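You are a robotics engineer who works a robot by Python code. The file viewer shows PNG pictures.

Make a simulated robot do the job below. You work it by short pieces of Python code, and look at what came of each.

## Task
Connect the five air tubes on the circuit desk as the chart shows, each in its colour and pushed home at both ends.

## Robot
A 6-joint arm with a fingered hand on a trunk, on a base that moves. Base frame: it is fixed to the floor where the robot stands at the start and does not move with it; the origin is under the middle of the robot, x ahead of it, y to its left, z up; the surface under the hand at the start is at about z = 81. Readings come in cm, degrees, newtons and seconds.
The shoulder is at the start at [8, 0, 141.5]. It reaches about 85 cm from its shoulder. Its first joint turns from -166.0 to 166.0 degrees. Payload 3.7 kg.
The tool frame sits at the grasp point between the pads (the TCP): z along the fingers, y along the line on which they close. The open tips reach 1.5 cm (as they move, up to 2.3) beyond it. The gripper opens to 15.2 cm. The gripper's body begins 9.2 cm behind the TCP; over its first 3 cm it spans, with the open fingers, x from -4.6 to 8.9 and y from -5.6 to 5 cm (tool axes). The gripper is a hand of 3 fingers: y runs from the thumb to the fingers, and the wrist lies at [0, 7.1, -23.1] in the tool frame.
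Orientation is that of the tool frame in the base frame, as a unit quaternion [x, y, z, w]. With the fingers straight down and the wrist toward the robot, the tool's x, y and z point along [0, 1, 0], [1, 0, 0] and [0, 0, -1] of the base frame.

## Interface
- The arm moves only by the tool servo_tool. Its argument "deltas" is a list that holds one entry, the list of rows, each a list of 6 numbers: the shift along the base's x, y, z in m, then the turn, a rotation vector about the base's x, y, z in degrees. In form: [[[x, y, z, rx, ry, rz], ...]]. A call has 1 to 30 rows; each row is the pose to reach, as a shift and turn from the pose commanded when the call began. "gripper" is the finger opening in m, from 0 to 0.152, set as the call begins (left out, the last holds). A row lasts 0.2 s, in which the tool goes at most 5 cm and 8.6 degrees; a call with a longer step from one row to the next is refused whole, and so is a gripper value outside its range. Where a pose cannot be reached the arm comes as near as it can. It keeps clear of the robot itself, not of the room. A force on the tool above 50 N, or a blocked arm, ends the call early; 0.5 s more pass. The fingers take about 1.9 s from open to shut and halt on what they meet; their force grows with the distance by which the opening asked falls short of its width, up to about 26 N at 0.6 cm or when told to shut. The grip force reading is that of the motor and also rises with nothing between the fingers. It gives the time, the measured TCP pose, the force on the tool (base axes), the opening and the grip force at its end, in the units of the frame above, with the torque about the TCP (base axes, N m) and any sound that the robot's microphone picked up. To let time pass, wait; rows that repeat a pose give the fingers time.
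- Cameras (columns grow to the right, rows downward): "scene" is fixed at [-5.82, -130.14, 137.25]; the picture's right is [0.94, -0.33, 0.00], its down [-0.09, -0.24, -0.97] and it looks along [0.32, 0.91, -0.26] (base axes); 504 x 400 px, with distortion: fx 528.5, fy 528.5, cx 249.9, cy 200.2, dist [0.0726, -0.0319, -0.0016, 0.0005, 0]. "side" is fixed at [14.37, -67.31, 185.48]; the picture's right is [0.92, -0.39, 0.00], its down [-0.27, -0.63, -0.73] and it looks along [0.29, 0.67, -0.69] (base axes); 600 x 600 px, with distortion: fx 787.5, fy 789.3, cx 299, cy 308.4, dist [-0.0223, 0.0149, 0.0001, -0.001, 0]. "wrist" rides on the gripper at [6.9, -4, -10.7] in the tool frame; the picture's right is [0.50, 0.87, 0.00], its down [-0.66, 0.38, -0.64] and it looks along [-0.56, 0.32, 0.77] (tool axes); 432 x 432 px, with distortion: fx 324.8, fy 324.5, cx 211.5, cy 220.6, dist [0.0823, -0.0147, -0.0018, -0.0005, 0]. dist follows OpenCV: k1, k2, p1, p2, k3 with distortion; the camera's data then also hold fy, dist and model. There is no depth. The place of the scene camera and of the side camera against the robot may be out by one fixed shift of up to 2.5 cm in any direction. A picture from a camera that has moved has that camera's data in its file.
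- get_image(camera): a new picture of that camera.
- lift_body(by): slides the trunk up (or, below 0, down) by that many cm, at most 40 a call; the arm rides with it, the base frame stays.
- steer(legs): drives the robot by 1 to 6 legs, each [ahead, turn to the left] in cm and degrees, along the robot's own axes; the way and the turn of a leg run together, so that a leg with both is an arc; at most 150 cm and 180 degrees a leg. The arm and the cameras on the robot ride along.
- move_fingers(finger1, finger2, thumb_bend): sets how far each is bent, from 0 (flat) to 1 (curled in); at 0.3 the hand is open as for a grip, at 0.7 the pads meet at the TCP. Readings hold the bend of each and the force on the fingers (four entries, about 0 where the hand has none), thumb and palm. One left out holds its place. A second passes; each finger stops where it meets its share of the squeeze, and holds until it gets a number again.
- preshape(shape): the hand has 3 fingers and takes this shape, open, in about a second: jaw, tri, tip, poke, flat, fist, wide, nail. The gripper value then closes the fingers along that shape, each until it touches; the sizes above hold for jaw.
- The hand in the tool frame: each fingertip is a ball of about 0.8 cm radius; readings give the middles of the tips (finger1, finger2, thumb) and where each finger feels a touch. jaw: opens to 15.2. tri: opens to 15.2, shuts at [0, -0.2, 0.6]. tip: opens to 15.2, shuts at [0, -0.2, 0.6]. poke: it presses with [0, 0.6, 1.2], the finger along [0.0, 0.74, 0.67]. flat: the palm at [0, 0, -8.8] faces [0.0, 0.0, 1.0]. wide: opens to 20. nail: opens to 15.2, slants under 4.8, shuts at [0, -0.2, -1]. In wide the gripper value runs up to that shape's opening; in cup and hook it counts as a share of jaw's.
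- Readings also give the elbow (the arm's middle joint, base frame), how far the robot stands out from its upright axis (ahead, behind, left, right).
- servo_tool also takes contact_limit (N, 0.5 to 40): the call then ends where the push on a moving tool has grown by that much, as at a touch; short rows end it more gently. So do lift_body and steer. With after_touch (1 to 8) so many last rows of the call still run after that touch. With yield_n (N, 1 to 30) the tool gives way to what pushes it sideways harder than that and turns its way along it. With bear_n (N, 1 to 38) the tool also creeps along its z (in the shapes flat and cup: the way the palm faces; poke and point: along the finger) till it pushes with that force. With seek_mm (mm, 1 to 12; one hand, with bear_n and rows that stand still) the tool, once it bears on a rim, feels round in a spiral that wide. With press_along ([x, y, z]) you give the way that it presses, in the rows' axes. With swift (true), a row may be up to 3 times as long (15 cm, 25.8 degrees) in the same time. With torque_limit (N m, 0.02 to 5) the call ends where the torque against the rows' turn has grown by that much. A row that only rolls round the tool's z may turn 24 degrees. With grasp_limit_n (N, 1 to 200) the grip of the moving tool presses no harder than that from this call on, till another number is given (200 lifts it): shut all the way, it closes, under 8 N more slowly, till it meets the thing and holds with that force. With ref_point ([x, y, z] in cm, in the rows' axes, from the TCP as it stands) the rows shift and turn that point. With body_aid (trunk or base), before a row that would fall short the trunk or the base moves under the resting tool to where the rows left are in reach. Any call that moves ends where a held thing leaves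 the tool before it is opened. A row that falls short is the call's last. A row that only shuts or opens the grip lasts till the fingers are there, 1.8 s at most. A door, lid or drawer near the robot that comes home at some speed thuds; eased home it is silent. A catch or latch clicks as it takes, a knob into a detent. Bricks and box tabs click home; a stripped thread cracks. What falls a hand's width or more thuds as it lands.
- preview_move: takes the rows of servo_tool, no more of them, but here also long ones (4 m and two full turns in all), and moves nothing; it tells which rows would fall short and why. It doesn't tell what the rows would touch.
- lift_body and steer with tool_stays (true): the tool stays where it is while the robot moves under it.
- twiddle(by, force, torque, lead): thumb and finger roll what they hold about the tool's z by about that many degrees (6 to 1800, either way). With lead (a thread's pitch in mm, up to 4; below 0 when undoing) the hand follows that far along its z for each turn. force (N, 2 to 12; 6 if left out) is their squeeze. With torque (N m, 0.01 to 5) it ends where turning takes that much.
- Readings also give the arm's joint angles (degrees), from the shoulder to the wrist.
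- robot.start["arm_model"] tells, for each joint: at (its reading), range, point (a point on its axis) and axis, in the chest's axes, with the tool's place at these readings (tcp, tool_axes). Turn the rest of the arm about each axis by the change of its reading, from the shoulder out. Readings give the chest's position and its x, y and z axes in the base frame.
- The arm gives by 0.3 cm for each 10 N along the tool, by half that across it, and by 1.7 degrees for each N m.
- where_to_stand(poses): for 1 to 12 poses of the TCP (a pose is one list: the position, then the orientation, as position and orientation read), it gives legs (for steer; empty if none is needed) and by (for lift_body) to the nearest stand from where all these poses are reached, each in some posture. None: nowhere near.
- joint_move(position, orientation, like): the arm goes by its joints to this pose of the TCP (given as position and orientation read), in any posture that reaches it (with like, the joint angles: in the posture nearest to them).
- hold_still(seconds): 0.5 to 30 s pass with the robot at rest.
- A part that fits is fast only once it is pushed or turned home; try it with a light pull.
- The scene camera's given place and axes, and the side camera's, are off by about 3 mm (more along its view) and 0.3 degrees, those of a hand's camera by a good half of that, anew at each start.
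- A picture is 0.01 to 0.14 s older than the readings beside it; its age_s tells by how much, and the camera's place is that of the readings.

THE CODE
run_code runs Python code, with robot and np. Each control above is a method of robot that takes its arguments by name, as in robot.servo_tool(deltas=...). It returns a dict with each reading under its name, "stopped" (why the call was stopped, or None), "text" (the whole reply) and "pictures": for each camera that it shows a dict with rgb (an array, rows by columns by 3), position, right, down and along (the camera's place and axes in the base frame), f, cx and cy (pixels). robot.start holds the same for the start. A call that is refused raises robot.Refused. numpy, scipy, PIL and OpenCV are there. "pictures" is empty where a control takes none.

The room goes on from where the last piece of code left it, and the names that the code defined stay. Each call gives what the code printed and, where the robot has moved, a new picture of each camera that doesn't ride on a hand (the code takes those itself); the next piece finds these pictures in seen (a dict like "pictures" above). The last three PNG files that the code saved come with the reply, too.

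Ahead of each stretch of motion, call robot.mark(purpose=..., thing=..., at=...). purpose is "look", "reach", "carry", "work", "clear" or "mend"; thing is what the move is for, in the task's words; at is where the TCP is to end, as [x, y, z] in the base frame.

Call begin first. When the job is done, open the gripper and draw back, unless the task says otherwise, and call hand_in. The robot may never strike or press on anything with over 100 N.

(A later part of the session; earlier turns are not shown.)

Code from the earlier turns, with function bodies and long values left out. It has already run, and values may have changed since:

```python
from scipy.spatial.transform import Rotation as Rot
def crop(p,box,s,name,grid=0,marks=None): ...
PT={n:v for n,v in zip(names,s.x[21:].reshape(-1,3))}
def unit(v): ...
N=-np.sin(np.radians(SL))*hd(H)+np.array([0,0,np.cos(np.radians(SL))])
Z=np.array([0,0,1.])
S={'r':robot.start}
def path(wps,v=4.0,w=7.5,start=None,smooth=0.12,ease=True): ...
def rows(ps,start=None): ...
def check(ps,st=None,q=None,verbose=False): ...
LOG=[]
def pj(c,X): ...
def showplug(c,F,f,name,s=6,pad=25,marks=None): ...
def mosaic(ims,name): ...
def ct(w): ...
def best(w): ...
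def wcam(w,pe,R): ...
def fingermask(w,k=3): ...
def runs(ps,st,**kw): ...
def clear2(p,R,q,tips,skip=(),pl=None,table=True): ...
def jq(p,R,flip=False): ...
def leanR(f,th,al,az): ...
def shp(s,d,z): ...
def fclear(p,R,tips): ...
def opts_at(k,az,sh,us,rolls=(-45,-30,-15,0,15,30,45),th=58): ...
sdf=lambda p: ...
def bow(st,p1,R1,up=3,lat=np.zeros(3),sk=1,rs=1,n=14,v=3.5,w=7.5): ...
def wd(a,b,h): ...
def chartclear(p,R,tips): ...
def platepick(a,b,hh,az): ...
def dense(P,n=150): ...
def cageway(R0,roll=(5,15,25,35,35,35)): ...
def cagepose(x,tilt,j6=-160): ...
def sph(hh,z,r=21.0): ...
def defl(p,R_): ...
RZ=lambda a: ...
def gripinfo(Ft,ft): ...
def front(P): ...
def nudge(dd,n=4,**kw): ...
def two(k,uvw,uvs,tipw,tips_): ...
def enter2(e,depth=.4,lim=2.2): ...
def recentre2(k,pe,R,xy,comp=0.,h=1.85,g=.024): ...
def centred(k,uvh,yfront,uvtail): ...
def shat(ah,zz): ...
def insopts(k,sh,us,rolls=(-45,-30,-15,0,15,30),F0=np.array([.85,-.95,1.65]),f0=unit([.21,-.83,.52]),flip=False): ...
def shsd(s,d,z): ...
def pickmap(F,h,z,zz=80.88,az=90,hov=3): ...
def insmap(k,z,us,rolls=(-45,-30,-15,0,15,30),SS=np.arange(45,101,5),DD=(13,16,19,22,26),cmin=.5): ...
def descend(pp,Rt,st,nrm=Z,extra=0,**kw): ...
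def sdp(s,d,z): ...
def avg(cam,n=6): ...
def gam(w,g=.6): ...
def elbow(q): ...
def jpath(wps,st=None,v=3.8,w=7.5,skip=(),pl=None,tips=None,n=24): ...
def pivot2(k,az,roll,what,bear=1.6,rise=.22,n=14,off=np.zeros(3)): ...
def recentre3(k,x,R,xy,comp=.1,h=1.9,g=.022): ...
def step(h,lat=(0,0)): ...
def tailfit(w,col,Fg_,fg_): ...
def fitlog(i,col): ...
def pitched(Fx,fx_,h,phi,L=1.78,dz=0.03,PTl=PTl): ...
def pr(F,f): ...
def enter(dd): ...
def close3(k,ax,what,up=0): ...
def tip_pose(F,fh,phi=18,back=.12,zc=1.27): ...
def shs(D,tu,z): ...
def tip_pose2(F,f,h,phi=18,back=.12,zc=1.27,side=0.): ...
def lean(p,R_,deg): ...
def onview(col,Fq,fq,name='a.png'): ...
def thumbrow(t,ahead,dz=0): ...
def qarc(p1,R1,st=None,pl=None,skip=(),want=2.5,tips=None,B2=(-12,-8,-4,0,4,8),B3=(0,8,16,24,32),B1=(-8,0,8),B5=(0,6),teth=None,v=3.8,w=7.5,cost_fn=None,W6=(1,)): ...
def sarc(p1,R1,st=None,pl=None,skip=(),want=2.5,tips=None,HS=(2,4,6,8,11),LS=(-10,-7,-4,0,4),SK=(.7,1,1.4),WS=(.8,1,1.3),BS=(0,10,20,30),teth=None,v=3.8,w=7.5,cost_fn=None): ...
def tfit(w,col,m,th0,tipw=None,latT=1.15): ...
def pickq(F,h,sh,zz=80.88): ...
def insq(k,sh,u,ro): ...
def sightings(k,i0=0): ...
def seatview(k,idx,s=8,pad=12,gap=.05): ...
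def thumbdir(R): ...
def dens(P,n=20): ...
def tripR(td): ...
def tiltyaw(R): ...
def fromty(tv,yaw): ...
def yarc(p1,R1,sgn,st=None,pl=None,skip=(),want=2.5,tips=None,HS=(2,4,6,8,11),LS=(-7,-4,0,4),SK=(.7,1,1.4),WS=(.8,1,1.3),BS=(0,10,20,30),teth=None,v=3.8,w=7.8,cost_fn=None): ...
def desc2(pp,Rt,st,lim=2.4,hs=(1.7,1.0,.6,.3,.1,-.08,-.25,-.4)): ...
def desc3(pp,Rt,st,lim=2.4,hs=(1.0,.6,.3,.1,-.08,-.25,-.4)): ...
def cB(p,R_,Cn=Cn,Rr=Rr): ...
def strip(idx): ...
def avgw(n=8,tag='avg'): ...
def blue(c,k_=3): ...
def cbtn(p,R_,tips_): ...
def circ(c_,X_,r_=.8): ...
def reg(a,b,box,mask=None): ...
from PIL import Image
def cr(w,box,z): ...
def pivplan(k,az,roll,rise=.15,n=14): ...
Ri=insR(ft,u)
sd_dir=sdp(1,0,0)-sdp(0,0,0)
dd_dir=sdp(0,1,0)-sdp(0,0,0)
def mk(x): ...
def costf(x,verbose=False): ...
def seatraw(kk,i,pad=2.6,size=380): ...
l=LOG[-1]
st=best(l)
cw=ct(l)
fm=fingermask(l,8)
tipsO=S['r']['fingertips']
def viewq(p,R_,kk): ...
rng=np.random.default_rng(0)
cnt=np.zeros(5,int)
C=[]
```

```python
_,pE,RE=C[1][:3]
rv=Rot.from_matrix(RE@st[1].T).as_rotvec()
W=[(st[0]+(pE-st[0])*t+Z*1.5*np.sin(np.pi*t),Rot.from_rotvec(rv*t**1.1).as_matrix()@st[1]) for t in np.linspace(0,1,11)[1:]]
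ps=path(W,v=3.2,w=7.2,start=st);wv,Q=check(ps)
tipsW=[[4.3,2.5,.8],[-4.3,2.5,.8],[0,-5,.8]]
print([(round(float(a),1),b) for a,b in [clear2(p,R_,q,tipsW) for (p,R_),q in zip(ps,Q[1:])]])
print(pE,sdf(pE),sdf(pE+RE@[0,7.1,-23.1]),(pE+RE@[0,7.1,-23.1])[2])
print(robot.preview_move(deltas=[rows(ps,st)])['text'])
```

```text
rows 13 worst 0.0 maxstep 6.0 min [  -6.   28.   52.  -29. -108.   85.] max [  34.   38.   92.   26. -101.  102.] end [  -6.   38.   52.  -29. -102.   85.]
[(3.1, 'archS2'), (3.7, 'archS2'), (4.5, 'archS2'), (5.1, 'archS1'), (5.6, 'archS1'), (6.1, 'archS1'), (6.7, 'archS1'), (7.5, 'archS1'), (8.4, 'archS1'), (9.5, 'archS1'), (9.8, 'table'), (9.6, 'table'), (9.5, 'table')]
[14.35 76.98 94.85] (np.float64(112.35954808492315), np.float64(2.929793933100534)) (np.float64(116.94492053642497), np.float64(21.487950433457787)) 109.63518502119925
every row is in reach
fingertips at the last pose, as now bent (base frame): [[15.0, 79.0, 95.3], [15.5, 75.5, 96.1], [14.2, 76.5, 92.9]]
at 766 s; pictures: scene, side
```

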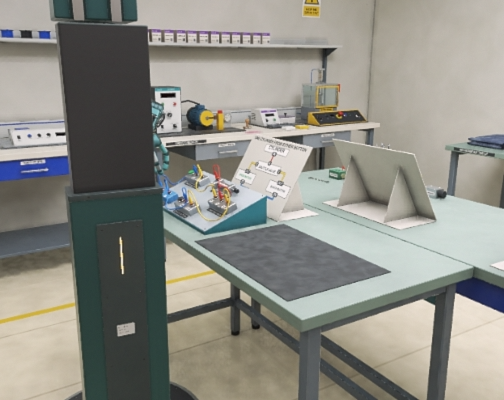

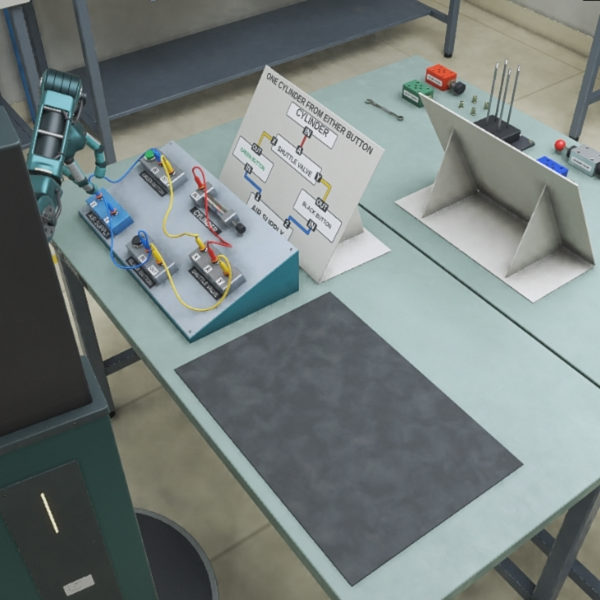

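```python
robot.mark(purpose='clear',thing='circuit desk with the five air tubes',at=pE.tolist())
r=runs(ps,st,gripper=.08)
w=avgw(10,'final');i=len(LOG)-1
crop(gam(w,.85),(0,0,432,432),2.4,'b.png')
items=['S1','S2','Gin','Gout','Cyl','Bin','Bout','X','A','Y']
o=Image.new('RGB',(380*5,380*2))
for j,kk in enumerate(items): o.paste(seatraw(kk,i),((j%5)*380,(j//5)*380))
o.save('a.png')
```

```text
{'stopped': None, 'time': 769.1, 'position': [14.27, 76.93, 95.09], 'wrist_force': [0.4, -0.3, -0.2], 'moment': [0.01, 0.01, 0.0], 'finger_gap': 7.93, 'grasp_force': 0.0, 'bend': [0.49, 0.49, 0.49], 'finger forces': [0.0, 0.1, 0.0, 0.0, 0.0, 0.1], 'fingertips': [[4.05, 2.36, 0.61], [-4.12, 2.37, 0.56], [0.03, -4.89, 0.61]], 'joint angles': [-5.8, 38.1, 0.0, 53.1, -28.7, -102.3, 85.2]}
  > joints allow a turn about the tool's z of: [90.0, -20.0]
at 769 s; pictures: scene, side, b.png, a.png
```

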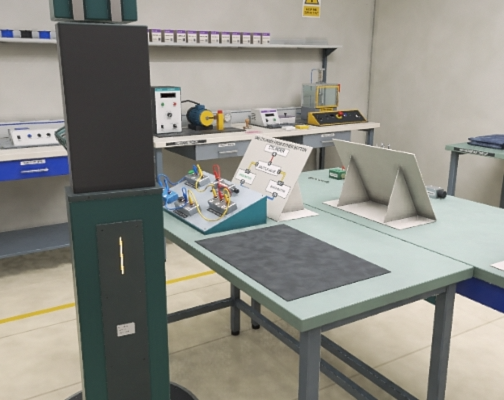

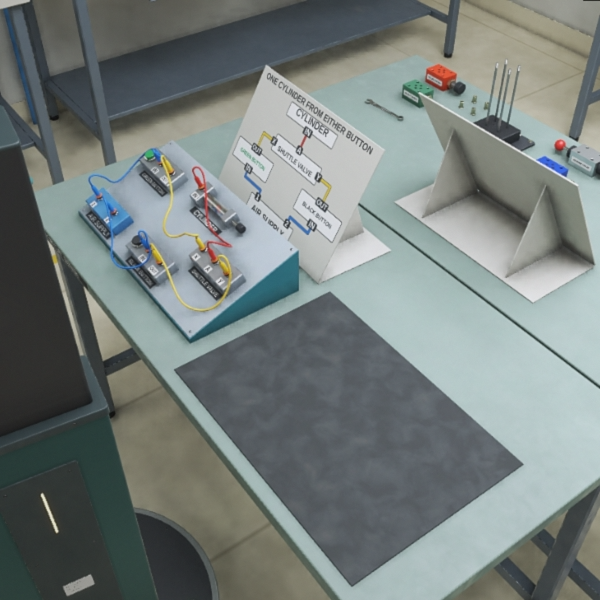

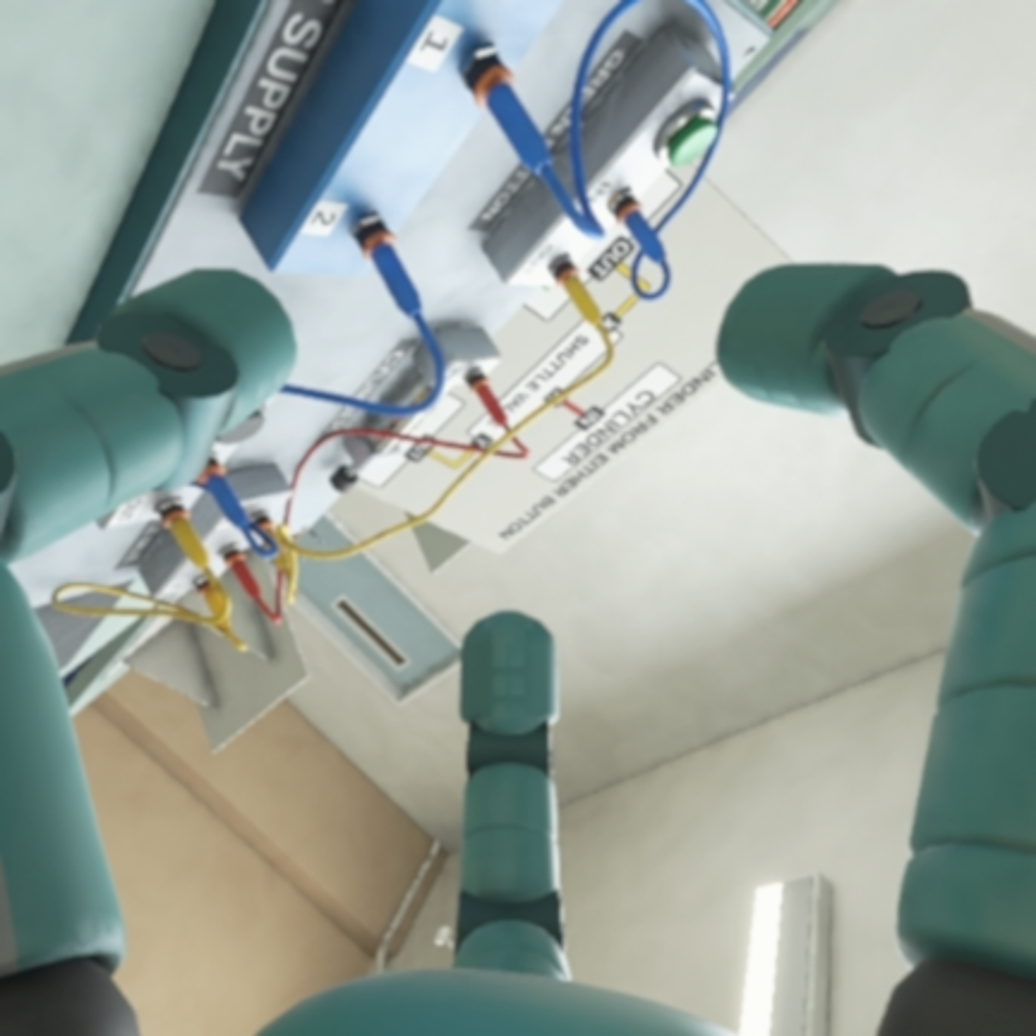

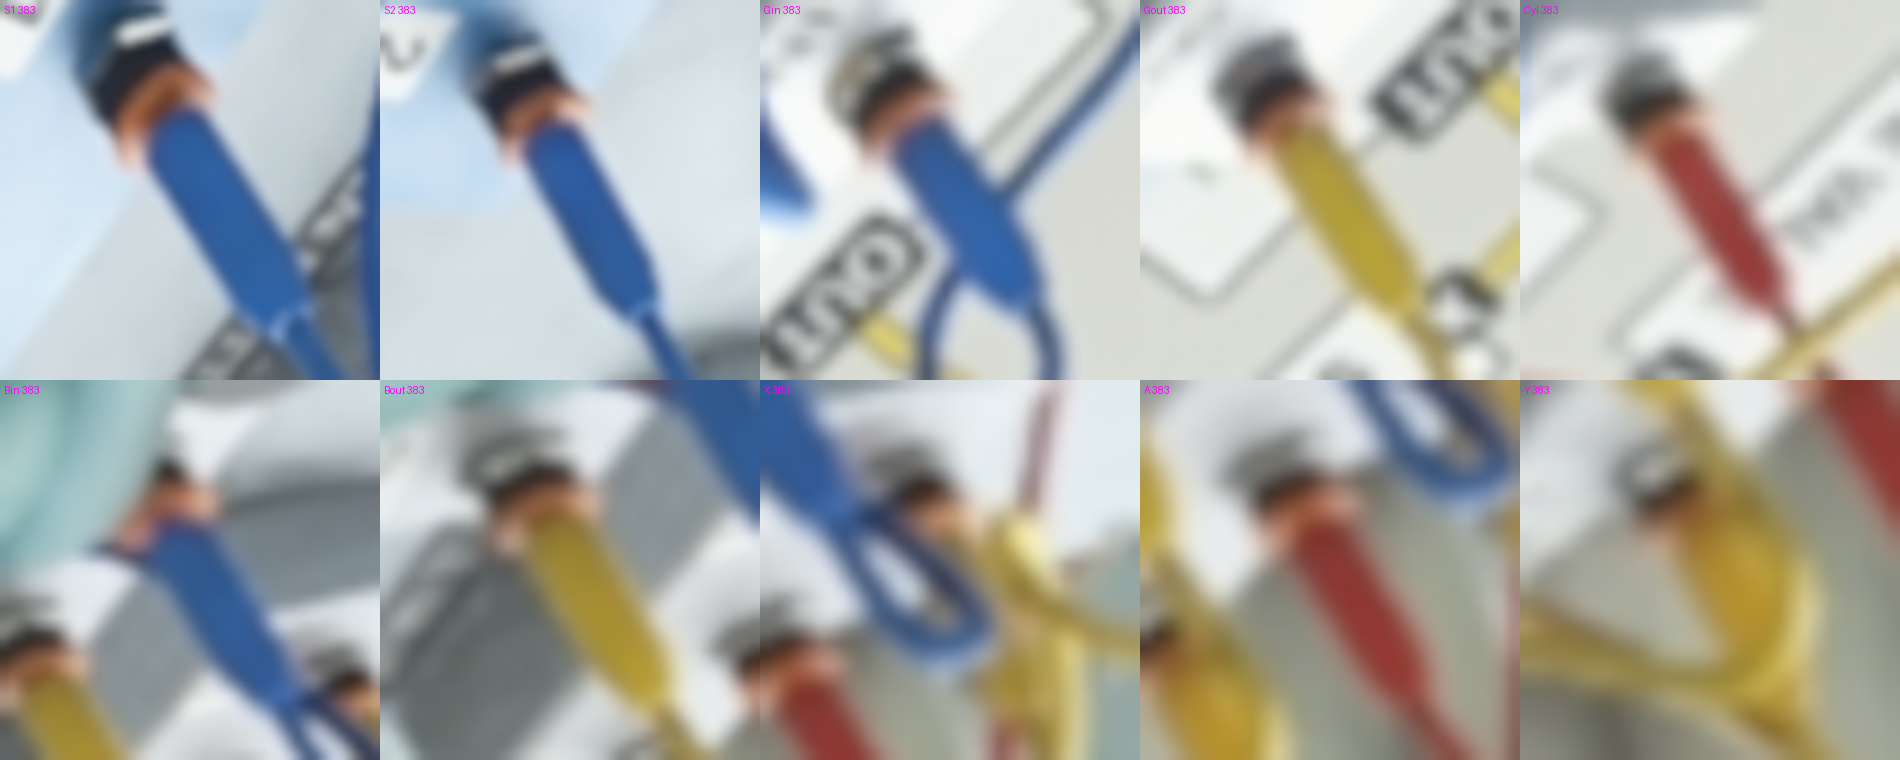

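```python
sd_=avg('side',8);s0=robot.start['pictures']['side']
mosaic([crop(s0,(0,30,600,600),1.6,None),crop(sd_,(0,30,600,600),1.6,None)],'a.png')
mosaic([crop(sd_,(70,135,270,325),5,None),crop(sd_,(220,70,380,260),5,None)],'b.png')
l=LOG[-1];pe_,R_=best(l);c_=wcam(l,pe_,R_);ims=[]
an=np.linspace(0,2*np.pi,24)
for kk in ('S1','S2','Gin','Gout'):
    u_=pj(c_,PT[kk]+1.2*N)[0].astype(int)
    ims.append(showplug(gam(c_,.85),PT[kk]+.08*N,-N,None,8,10))
mosaic(ims,'c.png')
```

```text
at 769 s; pictures: a.png, b.png, c.png
```

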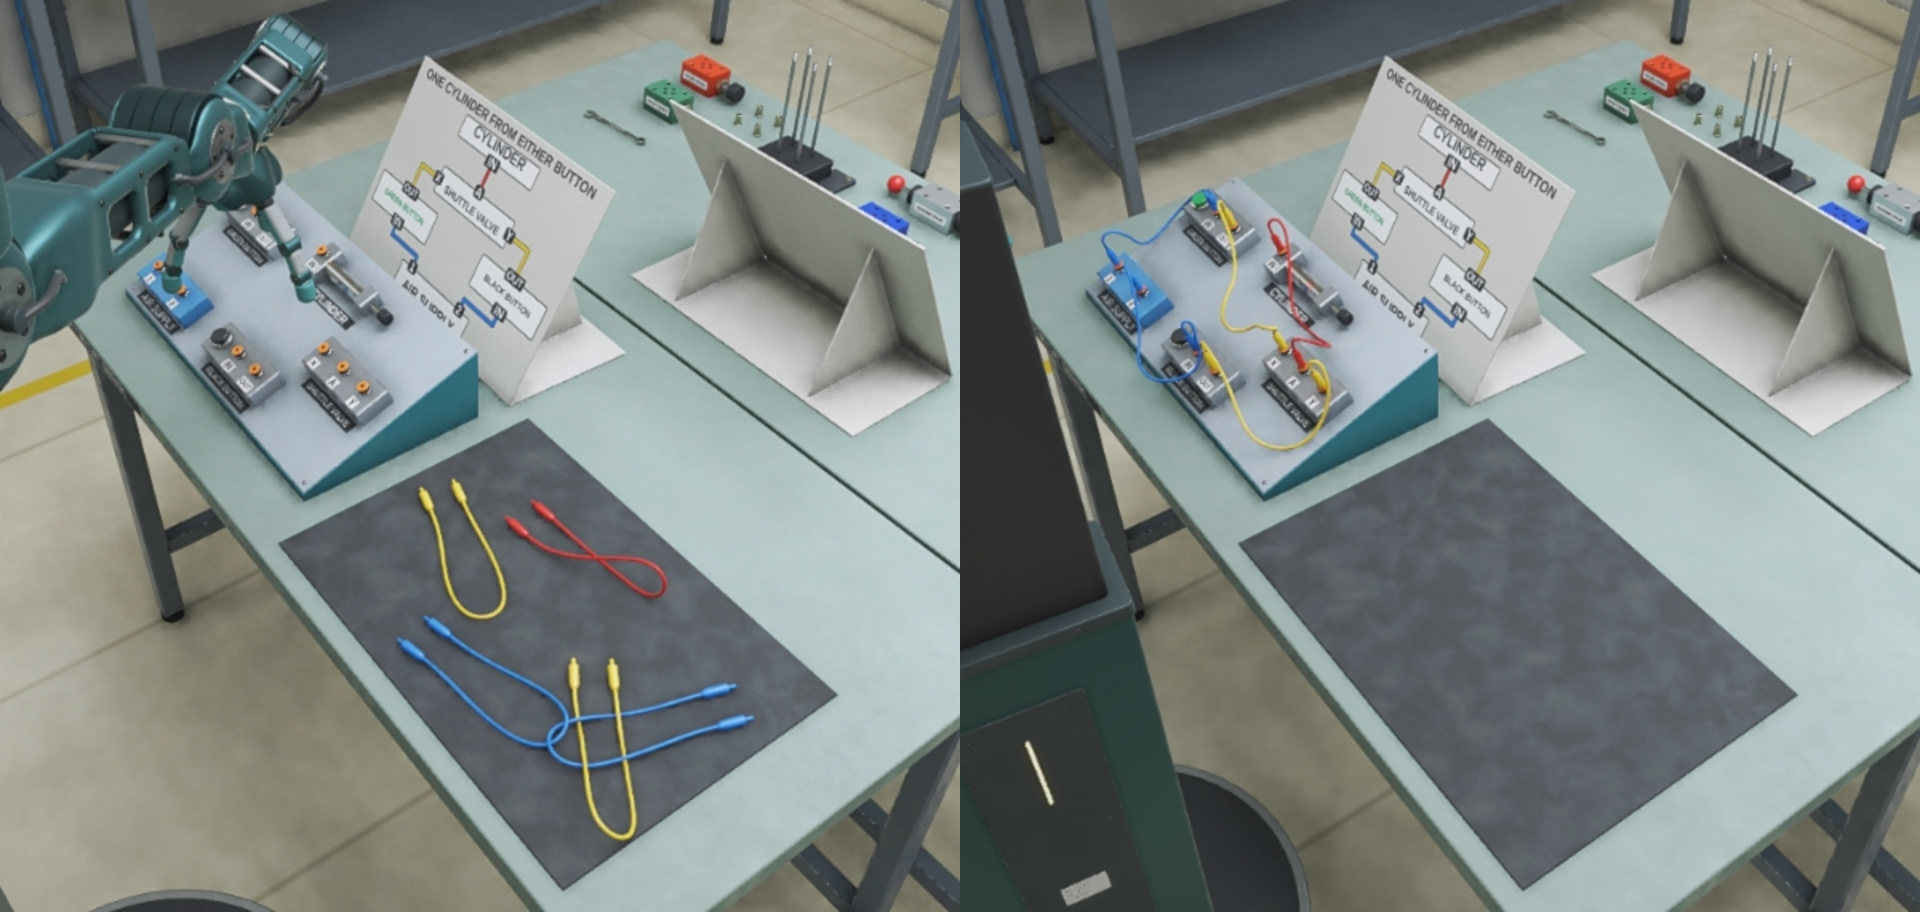

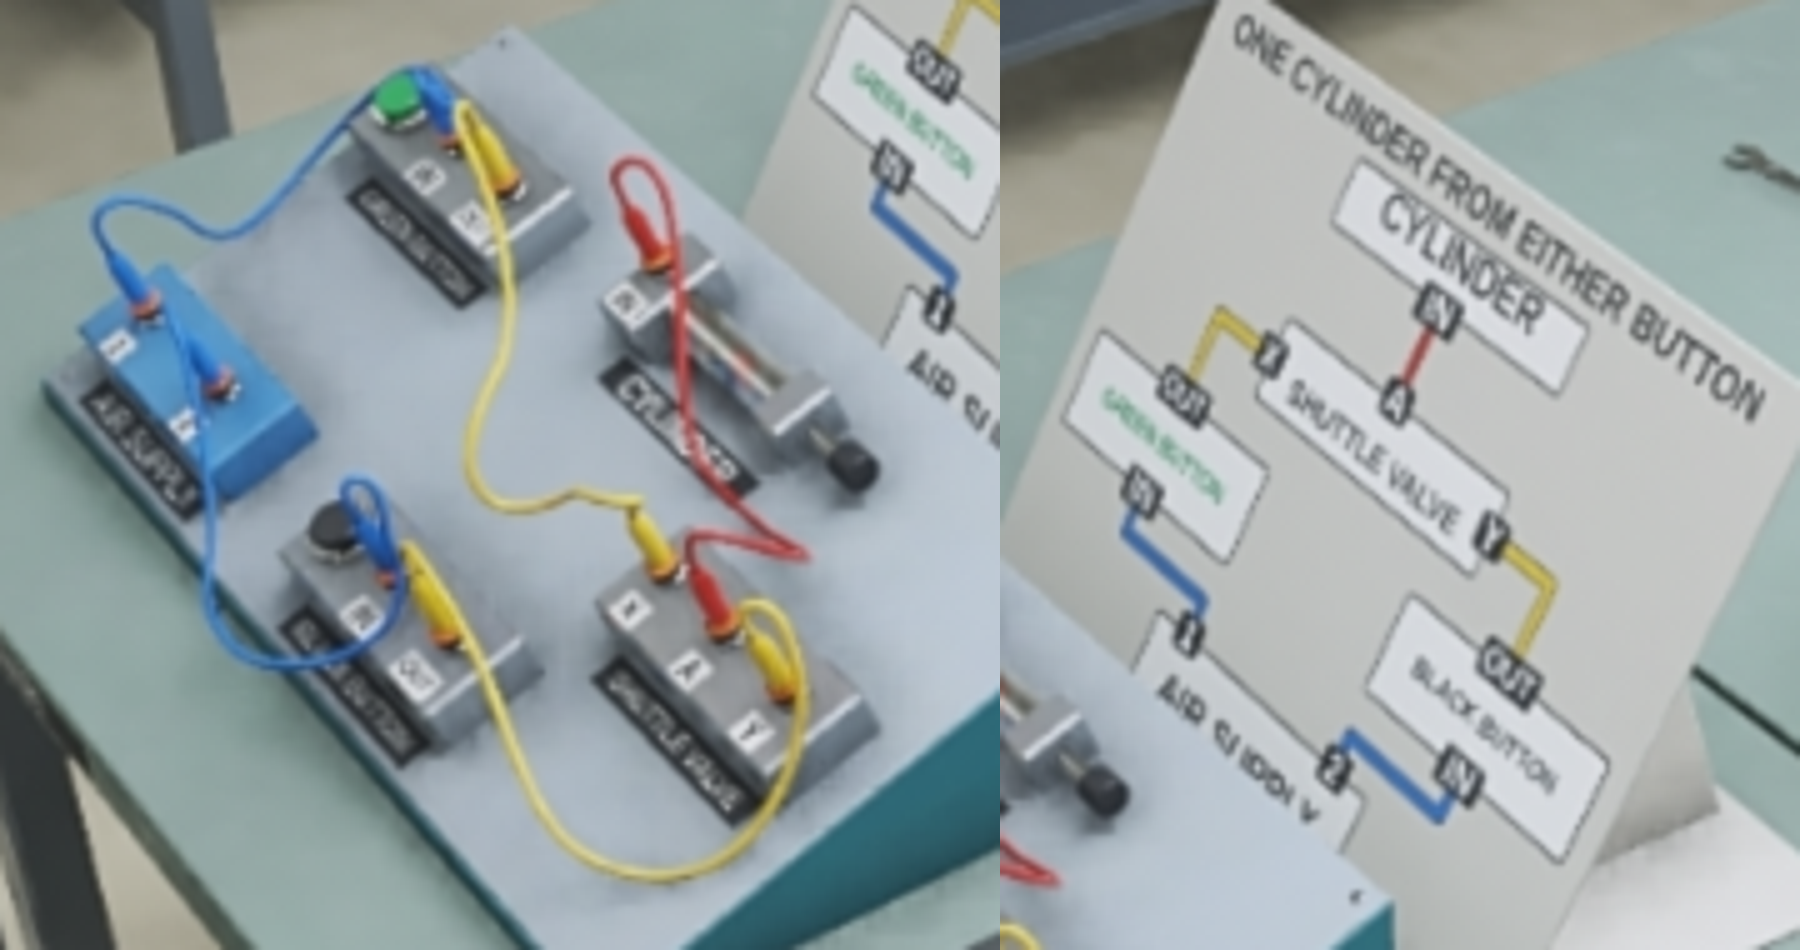

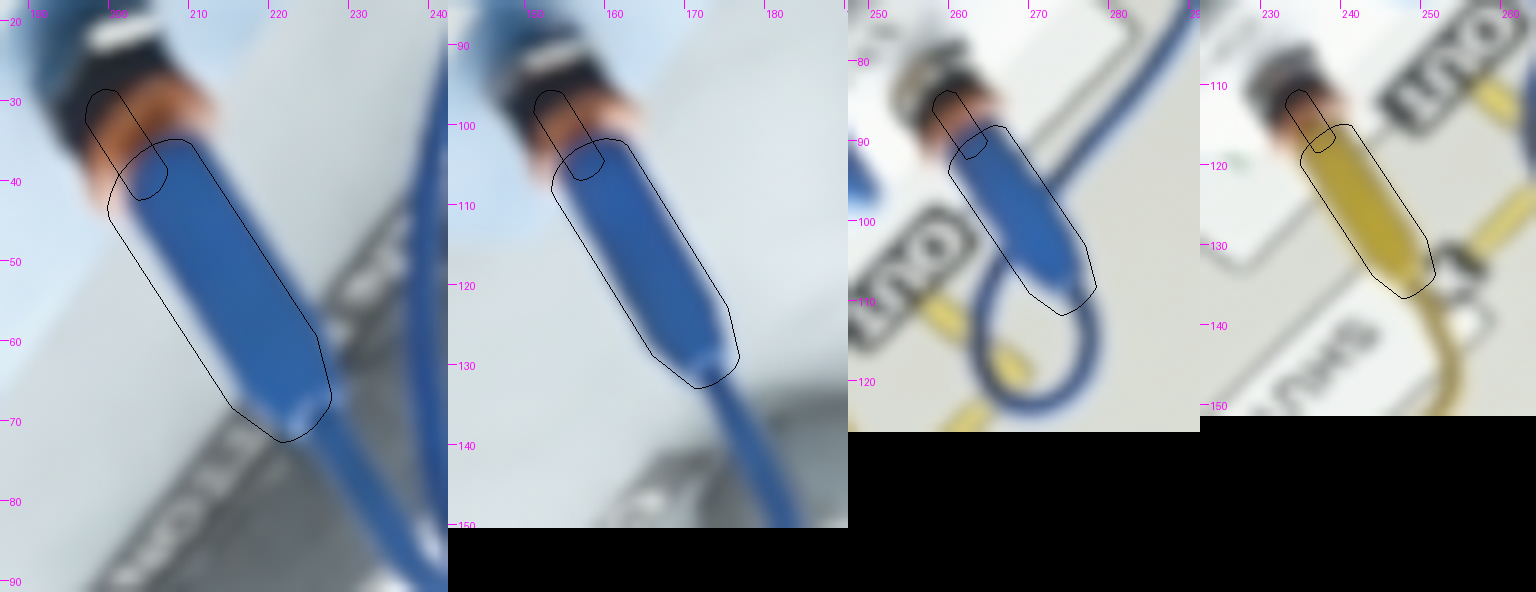

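Request:
hand_in()

```text
Handed in.
```

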